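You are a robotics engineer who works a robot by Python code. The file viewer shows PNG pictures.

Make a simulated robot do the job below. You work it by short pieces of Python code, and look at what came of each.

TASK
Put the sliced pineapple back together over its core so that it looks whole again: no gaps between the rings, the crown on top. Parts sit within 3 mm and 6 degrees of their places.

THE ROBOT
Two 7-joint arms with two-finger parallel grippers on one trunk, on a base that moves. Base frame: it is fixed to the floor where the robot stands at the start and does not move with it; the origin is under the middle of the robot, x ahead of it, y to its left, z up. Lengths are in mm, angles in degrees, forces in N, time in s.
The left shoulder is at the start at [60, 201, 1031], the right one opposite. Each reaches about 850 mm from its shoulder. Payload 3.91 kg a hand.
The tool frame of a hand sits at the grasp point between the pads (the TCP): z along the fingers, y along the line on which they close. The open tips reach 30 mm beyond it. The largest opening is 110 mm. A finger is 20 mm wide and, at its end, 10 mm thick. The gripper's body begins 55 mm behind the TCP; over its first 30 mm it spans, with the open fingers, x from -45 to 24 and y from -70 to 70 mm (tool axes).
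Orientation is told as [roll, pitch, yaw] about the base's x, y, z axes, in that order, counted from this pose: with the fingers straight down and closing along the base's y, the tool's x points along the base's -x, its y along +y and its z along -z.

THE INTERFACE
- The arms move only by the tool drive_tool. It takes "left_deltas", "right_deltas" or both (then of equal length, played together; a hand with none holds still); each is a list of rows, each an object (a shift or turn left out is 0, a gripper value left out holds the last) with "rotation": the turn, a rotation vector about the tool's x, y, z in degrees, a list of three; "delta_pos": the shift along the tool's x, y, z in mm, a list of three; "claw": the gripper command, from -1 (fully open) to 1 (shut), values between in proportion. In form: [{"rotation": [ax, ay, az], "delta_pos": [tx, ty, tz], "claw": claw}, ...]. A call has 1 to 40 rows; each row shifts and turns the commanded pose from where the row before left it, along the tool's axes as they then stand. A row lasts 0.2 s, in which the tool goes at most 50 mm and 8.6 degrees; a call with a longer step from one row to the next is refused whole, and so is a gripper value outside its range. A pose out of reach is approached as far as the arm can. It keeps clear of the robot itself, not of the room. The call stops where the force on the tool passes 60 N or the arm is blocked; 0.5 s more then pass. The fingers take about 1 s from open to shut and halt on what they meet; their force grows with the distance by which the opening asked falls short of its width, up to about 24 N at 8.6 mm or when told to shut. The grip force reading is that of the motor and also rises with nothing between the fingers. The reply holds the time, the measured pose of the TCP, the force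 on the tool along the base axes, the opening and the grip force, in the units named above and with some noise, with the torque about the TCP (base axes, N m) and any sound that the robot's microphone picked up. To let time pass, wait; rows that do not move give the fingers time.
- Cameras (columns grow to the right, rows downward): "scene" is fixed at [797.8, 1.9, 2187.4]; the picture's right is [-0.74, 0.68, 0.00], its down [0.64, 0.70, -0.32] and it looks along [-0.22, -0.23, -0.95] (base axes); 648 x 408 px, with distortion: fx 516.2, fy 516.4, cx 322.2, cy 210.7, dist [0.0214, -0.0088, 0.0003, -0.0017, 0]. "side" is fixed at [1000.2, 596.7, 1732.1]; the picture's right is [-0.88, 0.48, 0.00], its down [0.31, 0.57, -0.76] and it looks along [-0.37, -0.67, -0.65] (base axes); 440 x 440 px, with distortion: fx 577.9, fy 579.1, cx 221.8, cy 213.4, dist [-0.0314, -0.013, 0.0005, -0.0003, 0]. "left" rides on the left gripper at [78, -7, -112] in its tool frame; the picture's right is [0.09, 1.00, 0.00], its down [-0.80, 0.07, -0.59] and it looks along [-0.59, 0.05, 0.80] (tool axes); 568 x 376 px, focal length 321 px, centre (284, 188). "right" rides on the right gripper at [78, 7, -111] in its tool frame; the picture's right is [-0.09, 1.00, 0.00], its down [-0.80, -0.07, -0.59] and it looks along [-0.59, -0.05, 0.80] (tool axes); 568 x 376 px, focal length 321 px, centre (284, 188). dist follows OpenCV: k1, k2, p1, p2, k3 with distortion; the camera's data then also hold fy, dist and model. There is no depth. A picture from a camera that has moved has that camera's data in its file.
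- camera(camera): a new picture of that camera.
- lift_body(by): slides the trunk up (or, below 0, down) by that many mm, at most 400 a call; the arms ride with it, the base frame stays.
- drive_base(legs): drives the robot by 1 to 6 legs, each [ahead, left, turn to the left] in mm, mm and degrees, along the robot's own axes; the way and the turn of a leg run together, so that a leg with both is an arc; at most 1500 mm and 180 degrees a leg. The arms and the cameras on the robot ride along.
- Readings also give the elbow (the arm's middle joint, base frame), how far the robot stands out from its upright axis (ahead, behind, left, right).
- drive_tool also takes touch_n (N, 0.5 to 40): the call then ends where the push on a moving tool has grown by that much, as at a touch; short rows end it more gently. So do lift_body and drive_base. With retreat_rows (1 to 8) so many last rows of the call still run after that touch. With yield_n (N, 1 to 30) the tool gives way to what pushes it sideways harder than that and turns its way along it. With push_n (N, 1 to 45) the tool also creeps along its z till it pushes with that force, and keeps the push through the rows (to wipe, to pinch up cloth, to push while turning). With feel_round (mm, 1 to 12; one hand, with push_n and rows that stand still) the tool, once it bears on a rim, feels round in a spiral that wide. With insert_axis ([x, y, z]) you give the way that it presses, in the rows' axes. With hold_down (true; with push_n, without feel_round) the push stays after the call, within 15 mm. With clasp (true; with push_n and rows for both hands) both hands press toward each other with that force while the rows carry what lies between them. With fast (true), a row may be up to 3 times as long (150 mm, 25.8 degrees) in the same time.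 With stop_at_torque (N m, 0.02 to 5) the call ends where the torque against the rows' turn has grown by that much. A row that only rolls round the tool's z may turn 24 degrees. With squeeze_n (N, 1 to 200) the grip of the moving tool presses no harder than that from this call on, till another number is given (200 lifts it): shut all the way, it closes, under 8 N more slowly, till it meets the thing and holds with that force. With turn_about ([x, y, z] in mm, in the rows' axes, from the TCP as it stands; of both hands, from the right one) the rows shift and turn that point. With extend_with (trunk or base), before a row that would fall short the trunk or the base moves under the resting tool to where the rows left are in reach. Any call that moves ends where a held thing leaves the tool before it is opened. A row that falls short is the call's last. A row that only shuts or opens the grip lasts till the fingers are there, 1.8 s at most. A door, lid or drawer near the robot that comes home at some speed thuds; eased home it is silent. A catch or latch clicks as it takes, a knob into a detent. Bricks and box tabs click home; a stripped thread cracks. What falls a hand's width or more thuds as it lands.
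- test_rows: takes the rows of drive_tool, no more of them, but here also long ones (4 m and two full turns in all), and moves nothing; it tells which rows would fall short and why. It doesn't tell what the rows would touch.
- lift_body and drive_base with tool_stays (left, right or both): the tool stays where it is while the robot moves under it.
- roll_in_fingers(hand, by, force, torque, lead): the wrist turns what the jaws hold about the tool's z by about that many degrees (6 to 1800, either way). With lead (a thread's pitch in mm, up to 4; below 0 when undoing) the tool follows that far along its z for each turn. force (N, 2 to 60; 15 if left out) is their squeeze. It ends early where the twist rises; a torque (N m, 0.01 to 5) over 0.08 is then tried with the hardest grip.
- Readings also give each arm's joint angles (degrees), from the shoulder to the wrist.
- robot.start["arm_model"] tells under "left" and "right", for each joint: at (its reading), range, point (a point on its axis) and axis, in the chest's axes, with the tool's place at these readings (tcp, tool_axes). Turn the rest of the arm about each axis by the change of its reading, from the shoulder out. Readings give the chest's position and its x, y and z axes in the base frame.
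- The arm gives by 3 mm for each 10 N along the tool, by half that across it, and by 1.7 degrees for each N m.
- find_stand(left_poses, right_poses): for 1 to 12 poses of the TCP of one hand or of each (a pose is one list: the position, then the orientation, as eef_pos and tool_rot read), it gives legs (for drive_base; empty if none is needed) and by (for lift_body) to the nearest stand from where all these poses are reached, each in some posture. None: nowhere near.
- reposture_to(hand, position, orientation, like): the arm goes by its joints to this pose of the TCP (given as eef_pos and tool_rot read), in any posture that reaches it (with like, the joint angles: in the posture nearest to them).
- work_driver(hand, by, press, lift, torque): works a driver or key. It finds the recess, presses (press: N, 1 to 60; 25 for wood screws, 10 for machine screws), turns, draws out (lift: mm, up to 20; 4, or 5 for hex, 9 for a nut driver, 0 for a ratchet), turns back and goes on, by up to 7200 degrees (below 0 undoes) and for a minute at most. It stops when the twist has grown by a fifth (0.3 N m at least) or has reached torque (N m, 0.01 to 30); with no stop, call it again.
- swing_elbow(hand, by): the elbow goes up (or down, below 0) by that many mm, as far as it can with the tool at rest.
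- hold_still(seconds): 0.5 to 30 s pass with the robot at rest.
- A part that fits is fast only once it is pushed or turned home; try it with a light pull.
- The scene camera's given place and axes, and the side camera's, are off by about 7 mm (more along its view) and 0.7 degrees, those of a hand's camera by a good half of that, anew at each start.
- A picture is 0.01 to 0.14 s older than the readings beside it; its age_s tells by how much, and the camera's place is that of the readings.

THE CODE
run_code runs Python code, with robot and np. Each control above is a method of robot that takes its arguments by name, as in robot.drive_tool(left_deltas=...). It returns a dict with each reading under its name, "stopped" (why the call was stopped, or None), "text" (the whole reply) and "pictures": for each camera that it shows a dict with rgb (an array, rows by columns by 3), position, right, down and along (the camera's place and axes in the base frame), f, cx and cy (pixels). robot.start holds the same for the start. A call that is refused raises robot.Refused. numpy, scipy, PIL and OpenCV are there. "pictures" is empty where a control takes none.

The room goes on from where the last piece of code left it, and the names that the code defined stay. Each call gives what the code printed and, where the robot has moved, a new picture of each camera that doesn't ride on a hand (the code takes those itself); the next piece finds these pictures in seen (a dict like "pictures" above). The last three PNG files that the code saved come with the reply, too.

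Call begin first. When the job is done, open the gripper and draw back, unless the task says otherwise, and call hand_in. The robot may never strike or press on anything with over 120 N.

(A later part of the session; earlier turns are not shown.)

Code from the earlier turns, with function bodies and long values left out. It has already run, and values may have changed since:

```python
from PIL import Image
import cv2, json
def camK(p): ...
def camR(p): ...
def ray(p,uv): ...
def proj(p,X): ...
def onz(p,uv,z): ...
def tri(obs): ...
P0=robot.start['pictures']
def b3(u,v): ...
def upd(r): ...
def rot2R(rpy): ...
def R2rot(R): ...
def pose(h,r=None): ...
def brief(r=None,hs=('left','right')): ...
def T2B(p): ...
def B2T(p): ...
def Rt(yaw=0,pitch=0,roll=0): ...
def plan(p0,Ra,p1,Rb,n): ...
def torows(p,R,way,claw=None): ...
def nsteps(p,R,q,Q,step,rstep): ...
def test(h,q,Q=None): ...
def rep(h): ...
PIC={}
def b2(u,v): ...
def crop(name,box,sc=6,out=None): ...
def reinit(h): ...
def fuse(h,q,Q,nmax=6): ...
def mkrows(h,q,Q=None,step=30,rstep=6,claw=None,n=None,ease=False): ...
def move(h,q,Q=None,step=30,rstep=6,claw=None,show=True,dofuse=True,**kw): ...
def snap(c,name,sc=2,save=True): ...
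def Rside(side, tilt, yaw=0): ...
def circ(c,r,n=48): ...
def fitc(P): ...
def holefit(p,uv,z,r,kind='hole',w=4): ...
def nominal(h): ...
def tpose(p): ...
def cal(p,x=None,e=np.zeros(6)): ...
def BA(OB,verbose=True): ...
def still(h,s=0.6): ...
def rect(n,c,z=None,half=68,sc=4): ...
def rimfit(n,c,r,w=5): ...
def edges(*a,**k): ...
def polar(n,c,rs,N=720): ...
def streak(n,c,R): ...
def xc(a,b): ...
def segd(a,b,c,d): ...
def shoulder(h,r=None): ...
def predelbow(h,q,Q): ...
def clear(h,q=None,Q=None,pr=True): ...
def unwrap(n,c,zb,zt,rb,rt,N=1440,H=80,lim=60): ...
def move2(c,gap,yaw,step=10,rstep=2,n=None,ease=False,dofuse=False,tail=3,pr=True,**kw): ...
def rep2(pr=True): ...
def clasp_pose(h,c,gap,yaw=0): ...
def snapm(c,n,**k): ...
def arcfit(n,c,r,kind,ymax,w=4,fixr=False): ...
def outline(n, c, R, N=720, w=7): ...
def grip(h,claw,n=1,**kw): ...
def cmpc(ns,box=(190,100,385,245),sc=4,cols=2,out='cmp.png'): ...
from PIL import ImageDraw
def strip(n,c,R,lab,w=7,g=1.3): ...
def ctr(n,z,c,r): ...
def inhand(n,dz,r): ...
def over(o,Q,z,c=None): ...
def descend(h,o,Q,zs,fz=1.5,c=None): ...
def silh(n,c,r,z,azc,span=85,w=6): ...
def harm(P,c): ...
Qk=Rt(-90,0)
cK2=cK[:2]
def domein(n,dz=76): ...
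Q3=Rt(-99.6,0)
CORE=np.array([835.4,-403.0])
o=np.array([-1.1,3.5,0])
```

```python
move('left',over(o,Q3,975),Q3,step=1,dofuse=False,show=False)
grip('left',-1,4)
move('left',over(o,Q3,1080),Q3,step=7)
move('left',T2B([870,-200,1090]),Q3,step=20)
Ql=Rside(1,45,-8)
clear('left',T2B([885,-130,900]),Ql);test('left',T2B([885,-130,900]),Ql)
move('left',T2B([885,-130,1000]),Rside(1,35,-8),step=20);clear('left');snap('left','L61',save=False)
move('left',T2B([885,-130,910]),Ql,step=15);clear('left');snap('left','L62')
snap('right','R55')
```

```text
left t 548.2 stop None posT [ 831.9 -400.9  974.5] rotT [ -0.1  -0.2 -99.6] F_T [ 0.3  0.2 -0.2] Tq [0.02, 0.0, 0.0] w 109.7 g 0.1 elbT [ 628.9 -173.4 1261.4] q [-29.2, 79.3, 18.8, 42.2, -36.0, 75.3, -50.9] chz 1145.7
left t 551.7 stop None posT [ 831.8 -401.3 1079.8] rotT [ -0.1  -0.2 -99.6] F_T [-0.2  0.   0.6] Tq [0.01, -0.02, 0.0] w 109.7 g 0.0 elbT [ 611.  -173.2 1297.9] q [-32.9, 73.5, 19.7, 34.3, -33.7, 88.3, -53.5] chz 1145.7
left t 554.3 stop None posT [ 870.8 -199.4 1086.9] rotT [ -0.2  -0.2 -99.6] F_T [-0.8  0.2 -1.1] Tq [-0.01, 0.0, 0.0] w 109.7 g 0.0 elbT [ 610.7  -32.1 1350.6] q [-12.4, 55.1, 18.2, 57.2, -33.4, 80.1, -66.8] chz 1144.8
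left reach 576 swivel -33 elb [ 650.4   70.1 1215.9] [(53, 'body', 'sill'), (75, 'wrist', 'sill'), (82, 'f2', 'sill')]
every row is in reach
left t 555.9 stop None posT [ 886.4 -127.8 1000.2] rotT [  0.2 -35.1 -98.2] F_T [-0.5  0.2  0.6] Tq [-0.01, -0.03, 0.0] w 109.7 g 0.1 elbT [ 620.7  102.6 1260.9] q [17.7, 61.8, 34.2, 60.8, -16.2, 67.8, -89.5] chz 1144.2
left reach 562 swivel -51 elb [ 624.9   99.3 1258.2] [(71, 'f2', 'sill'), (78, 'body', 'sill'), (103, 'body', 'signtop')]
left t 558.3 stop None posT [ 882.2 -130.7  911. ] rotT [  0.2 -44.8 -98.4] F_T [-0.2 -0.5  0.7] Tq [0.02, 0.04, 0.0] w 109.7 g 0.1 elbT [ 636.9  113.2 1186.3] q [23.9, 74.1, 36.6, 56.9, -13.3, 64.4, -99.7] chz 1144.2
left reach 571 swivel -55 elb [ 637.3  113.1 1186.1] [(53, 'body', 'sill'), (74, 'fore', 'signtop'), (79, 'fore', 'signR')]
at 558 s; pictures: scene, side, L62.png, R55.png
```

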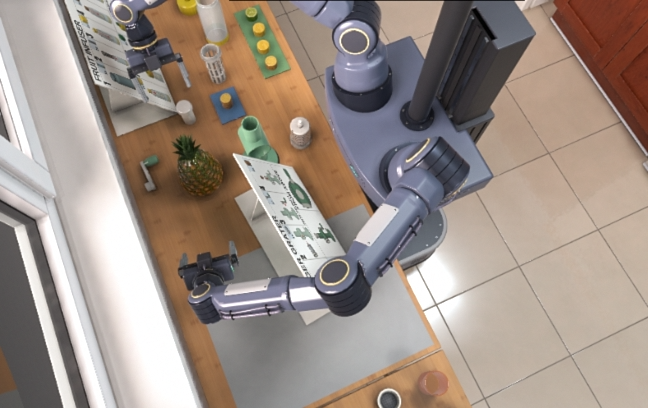

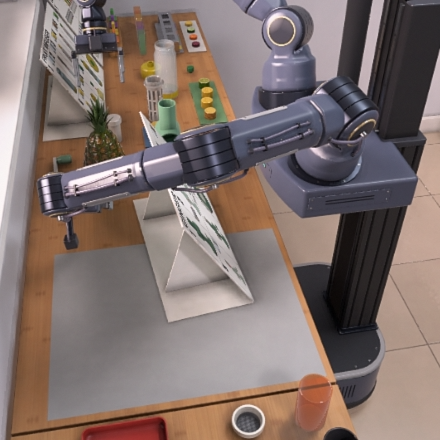

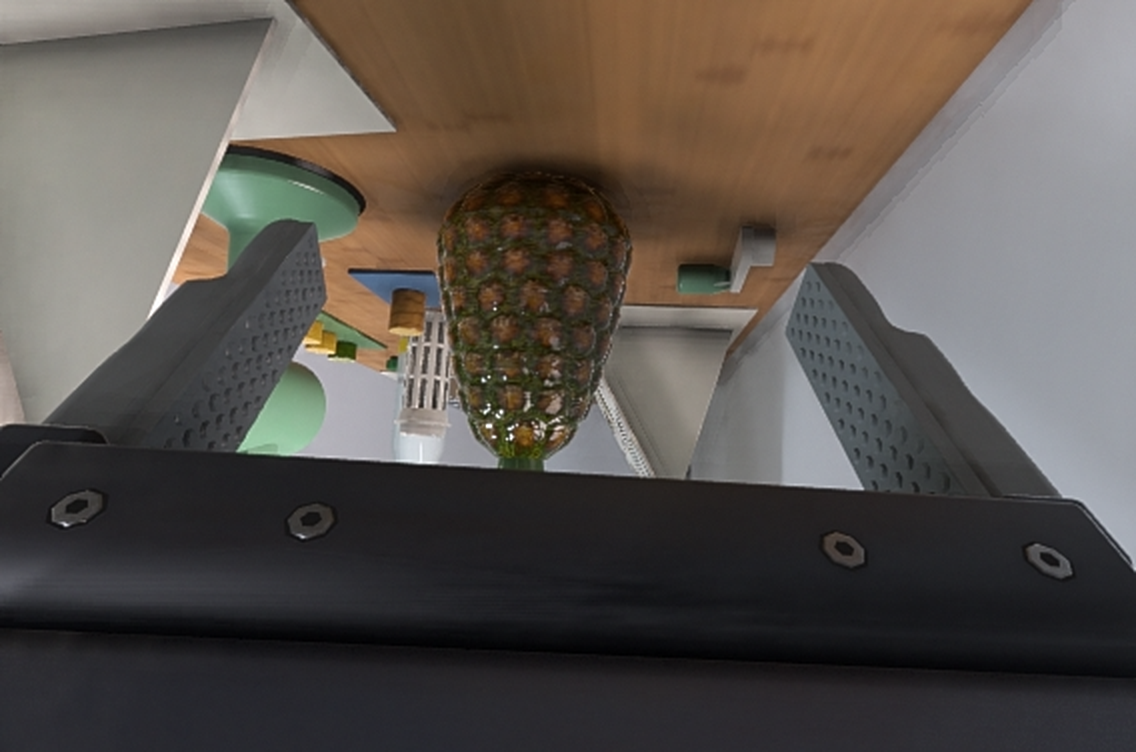

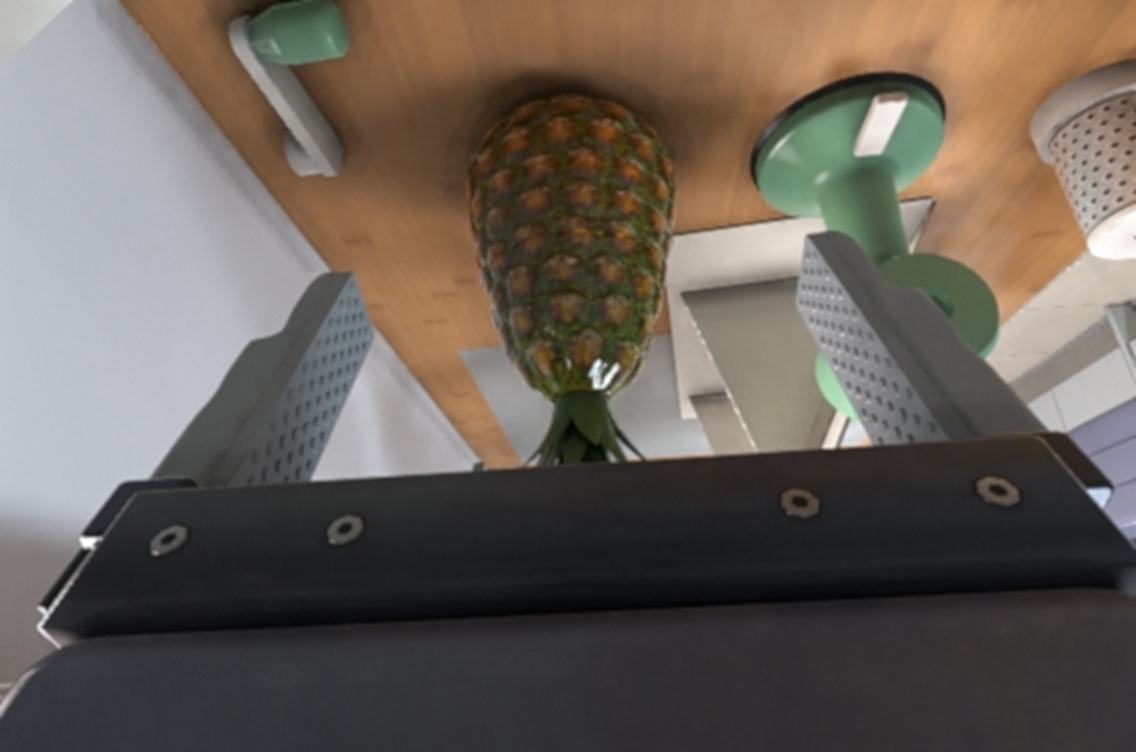

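```python
move('left',T2B([868,-235,900]),Ql,step=12);clear('left');snap('left','L63',save=False)
def profile(n,sc=5):
    p=cal(PIC[n]);c=T2B([*CORE,0]);d=p['position']-c;d[2]=0;d/=np.linalg.norm(d);e=np.cross([0,0,1],d)
    S_,Z=np.meshgrid(np.arange(-75*sc,75*sc)/sc,950-np.arange(210*sc)/sc)
    X=c+S_.reshape(-1,1)*e+np.c_[0*Z.ravel(),0*Z.ravel(),Z.ravel()]
    uv=proj(p,X).astype(np.float32).reshape(*Z.shape,2);im=Image.fromarray(np.clip(cv2.remap(p['rgb'],uv[...,0],uv[...,1],cv2.INTER_CUBIC)*1.6,0,255).astype(np.uint8))
    dr=ImageDraw.Draw(im)
    for z in (760,791,813,835,857,879,901,928): dr.line([(0,(950-z)*sc),(50,(950-z)*sc)],fill=(255,0,0));dr.text((2,(950-z)*sc-12),str(z),fill=(255,0,0))
    dr.line([(75*sc,0),(75*sc,210*sc)],fill=(0,0,255));return np.array(im)
Image.fromarray(np.hstack([profile('L63'),profile('R55')])).save('prof.png')
move('left',T2B([880,-130,1000]),Rside(1,30,-8),step=15,show=False)
move('left',T2B([860,0,1130]),Rside(1,0,0),show=False)
move('left',T2B([700,120,1150]),Rt(-30,0));clear('left')
move('right',T2B([800,-600,1130]),Rside(-1,0,0),show=False)
move('right',T2B([680,-620,1150]),Rt(40,0));clear('right')
upd(robot.drive_base(legs=[[-280,0,0]]));brief()
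upd(robot.hold_still(seconds=2))
snap('scene','SC9',save=False);snap('side','SD9',save=False)
a=np.hstack([P0['scene']['rgb'][:,:470],PIC['SC9']['rgb'][:,:470]]);Image.fromarray(a).resize((a.shape[1]*2,a.shape[0]*2),Image.LANCZOS).save('cmp1.png')
a=np.hstack([P0['side']['rgb'][:,:350],PIC['SD9']['rgb'][:,:350]]);Image.fromarray(a).resize((int(a.shape[1]*2.5),int(a.shape[0]*2.5)),Image.LANCZOS).save('cmp2.png')
```

```text
left t 560.6 stop None posT [ 865.8 -236.9  899.1] rotT [  0.2 -44.7 -98.4] F_T [-0.3 -1.2 -0.6] Tq [0.0, 0.01, 0.0] w 109.7 g 0.1 elbT [ 654.2   68.2 1186.6] q [15.4, 76.9, 35.5, 62.4, -13.4, 53.0, -92.3] chz 1144.2
left reach 556 swivel -56 elb [ 658.1   66.2 1184.8] [(65, 'fore', 'signtop'), (71, 'body', 'sill'), (84, 'body', 'signtop')]
left t 567.2 stop None posT [ 700.8  119.2 1149.4] rotT [  0.2  -0.3 -30. ] F_T [-0.2 -0.1  0.7] Tq [-0.01, 0.01, 0.01] w 109.7 g 0.1 elbT [ 400.6   91.1 1452.1] q [17.5, 11.3, 6.0, 93.2, -21.8, 72.2, -35.9] chz 1145.3
left reach 447 swivel -24 elb [ 403.5   90.4 1448.8] [(93, 'f1', 'signtop'), (99, 'f1', 'signR'), (122, 'f2', 'signR')]
right t 570.9 stop None posT [ 679.3 -621.  1149.5] rotT [-0.  -0.3 40. ] F_T [-1.1 -0.2  0. ] Tq [-0.01, -0.01, -0.02] w 107.5 g 0.0 elbT [ 383.5 -569.3 1456.2] q [10.3, 7.5, -6.1, 96.5, -19.3, 71.1, -50.4] chz 1144.0
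right reach 432 swivel 21 elb [ 387.8 -570.3 1455.6] [(188, 'f2', 'green'), (221, 'f2', 'barrel'), (237, 'body', 'green')]
t 572.9 stopped None base [-73.5, -234.6, -18.9] chest [-71.5, -236.9, 1143.8]
  left [443.9, -28.7, 1148.3] [0.0, -0.1, -49.1] F [0.4, 0.5, -0.5] T [0.0, 0.02, 0.02] w 109.7 g 0.1 elb [151.9, 39.4, 1448.5] q [17.4, 11.6, 6.1, 92.9, -21.9, 72.4, -36.0]
  right [181.3, -721.0, 1150.8] [0.1, -0.2, 21.0] F [0.5, -0.5, 0.1] T [-0.01, 0.04, -0.01] w 107.5 g 0.1 elb [-79.6, -575.1, 1455.3] q [10.3, 7.6, -6.0, 96.4, -19.3, 71.1, -50.5]
at 575 s; pictures: scene, side, prof.png, cmp1.png, cmp2.png
```

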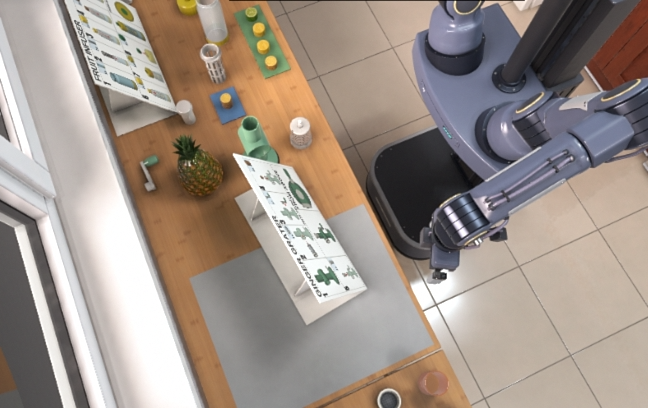

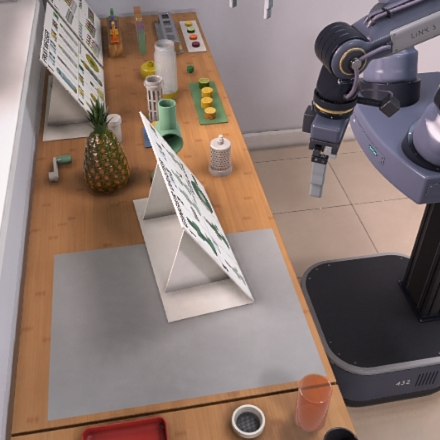

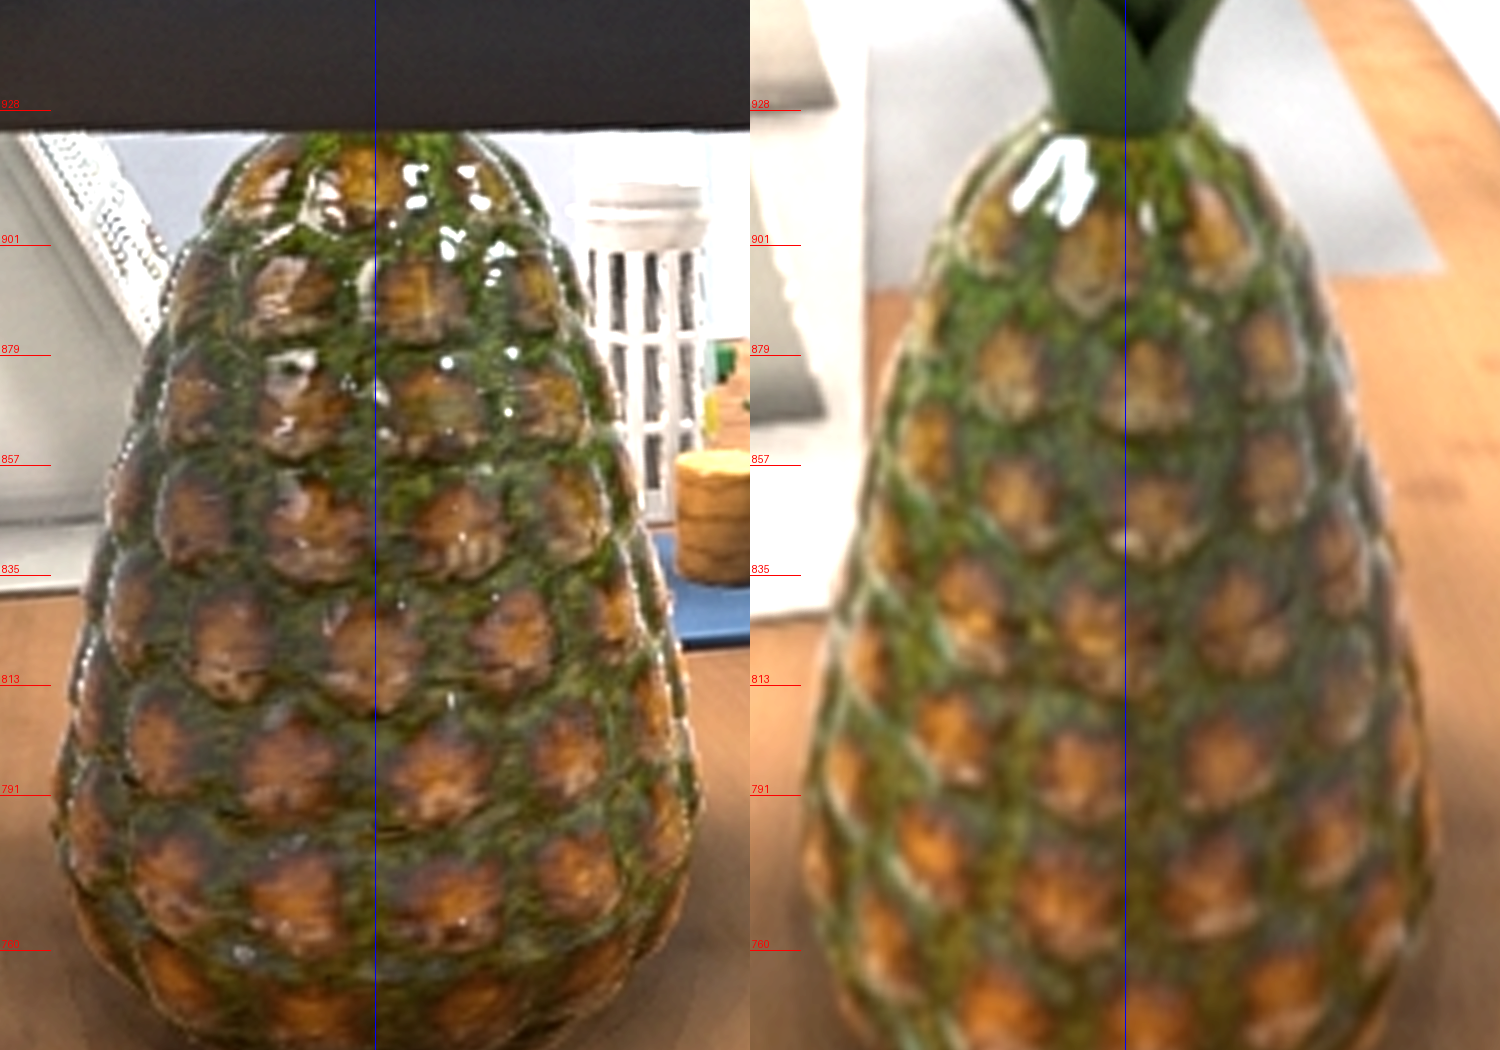

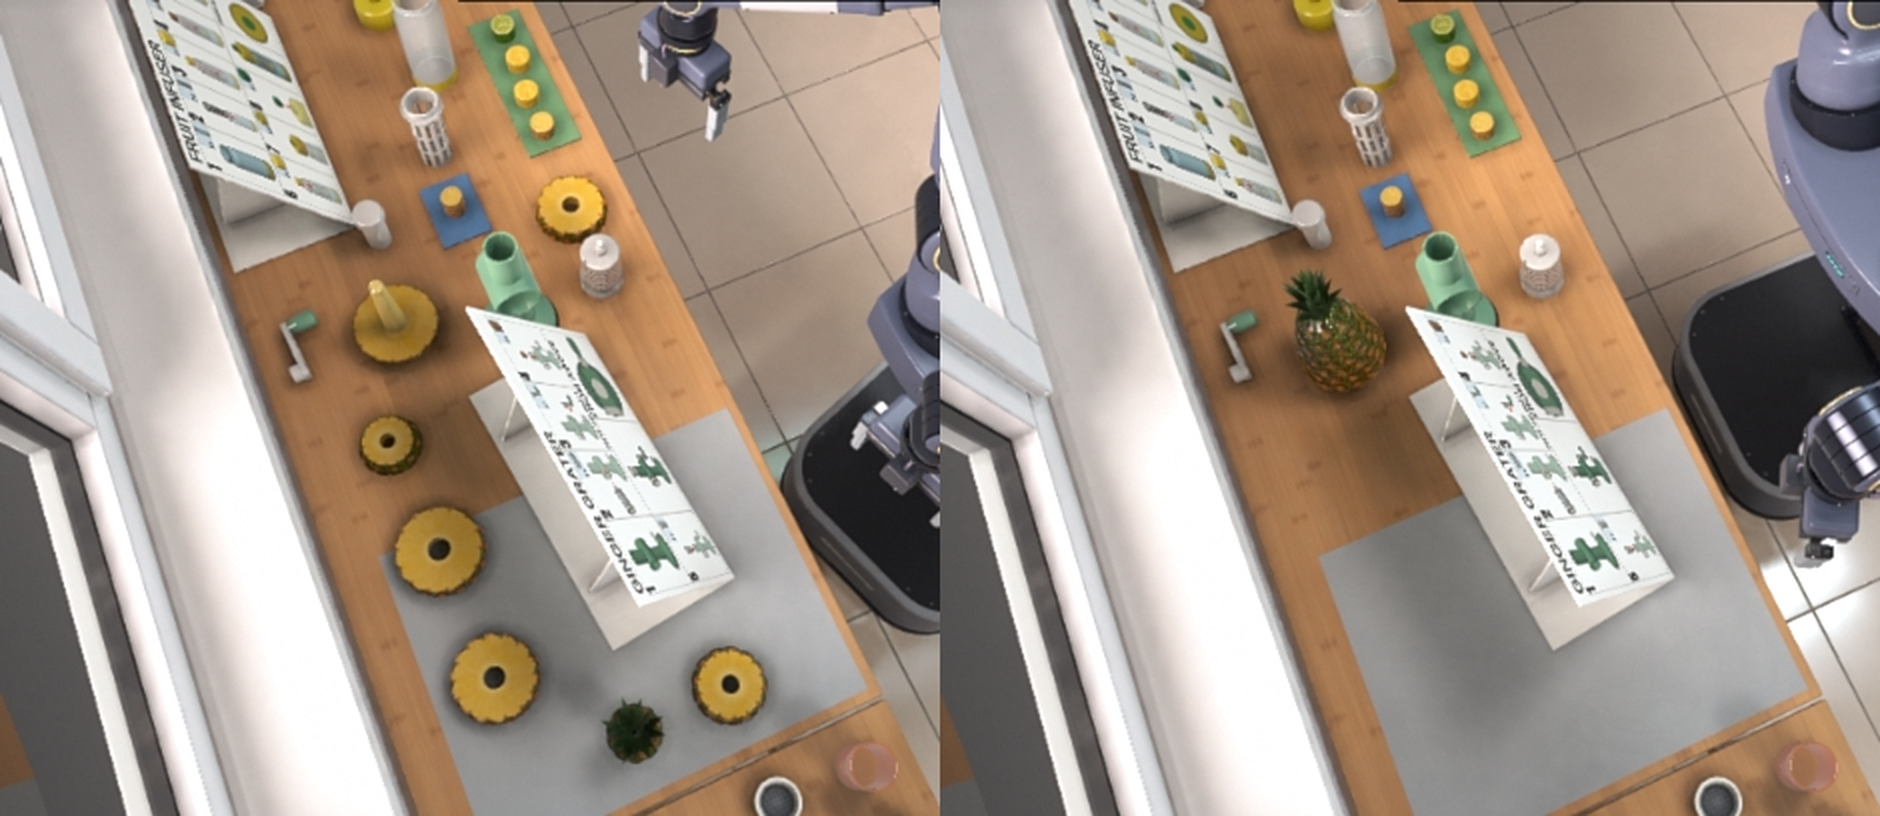

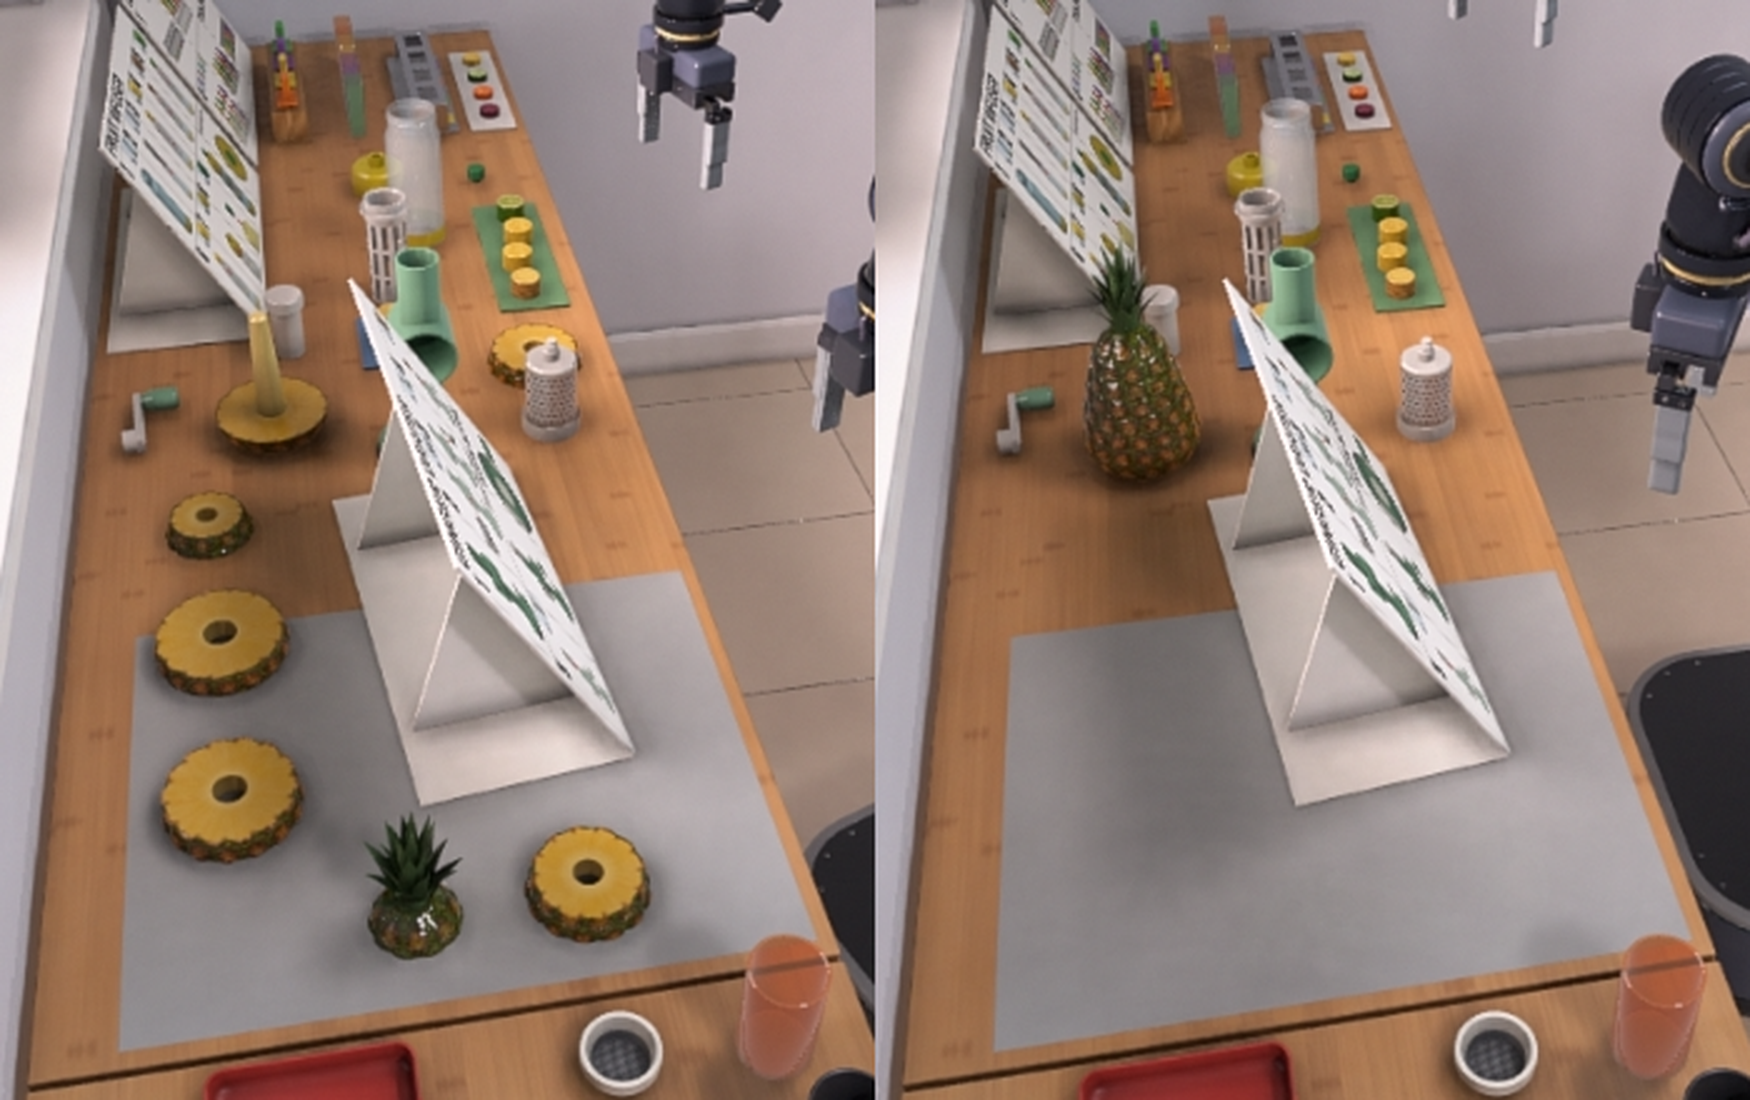

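Request:
hand_in()

```text
Handed in.
```

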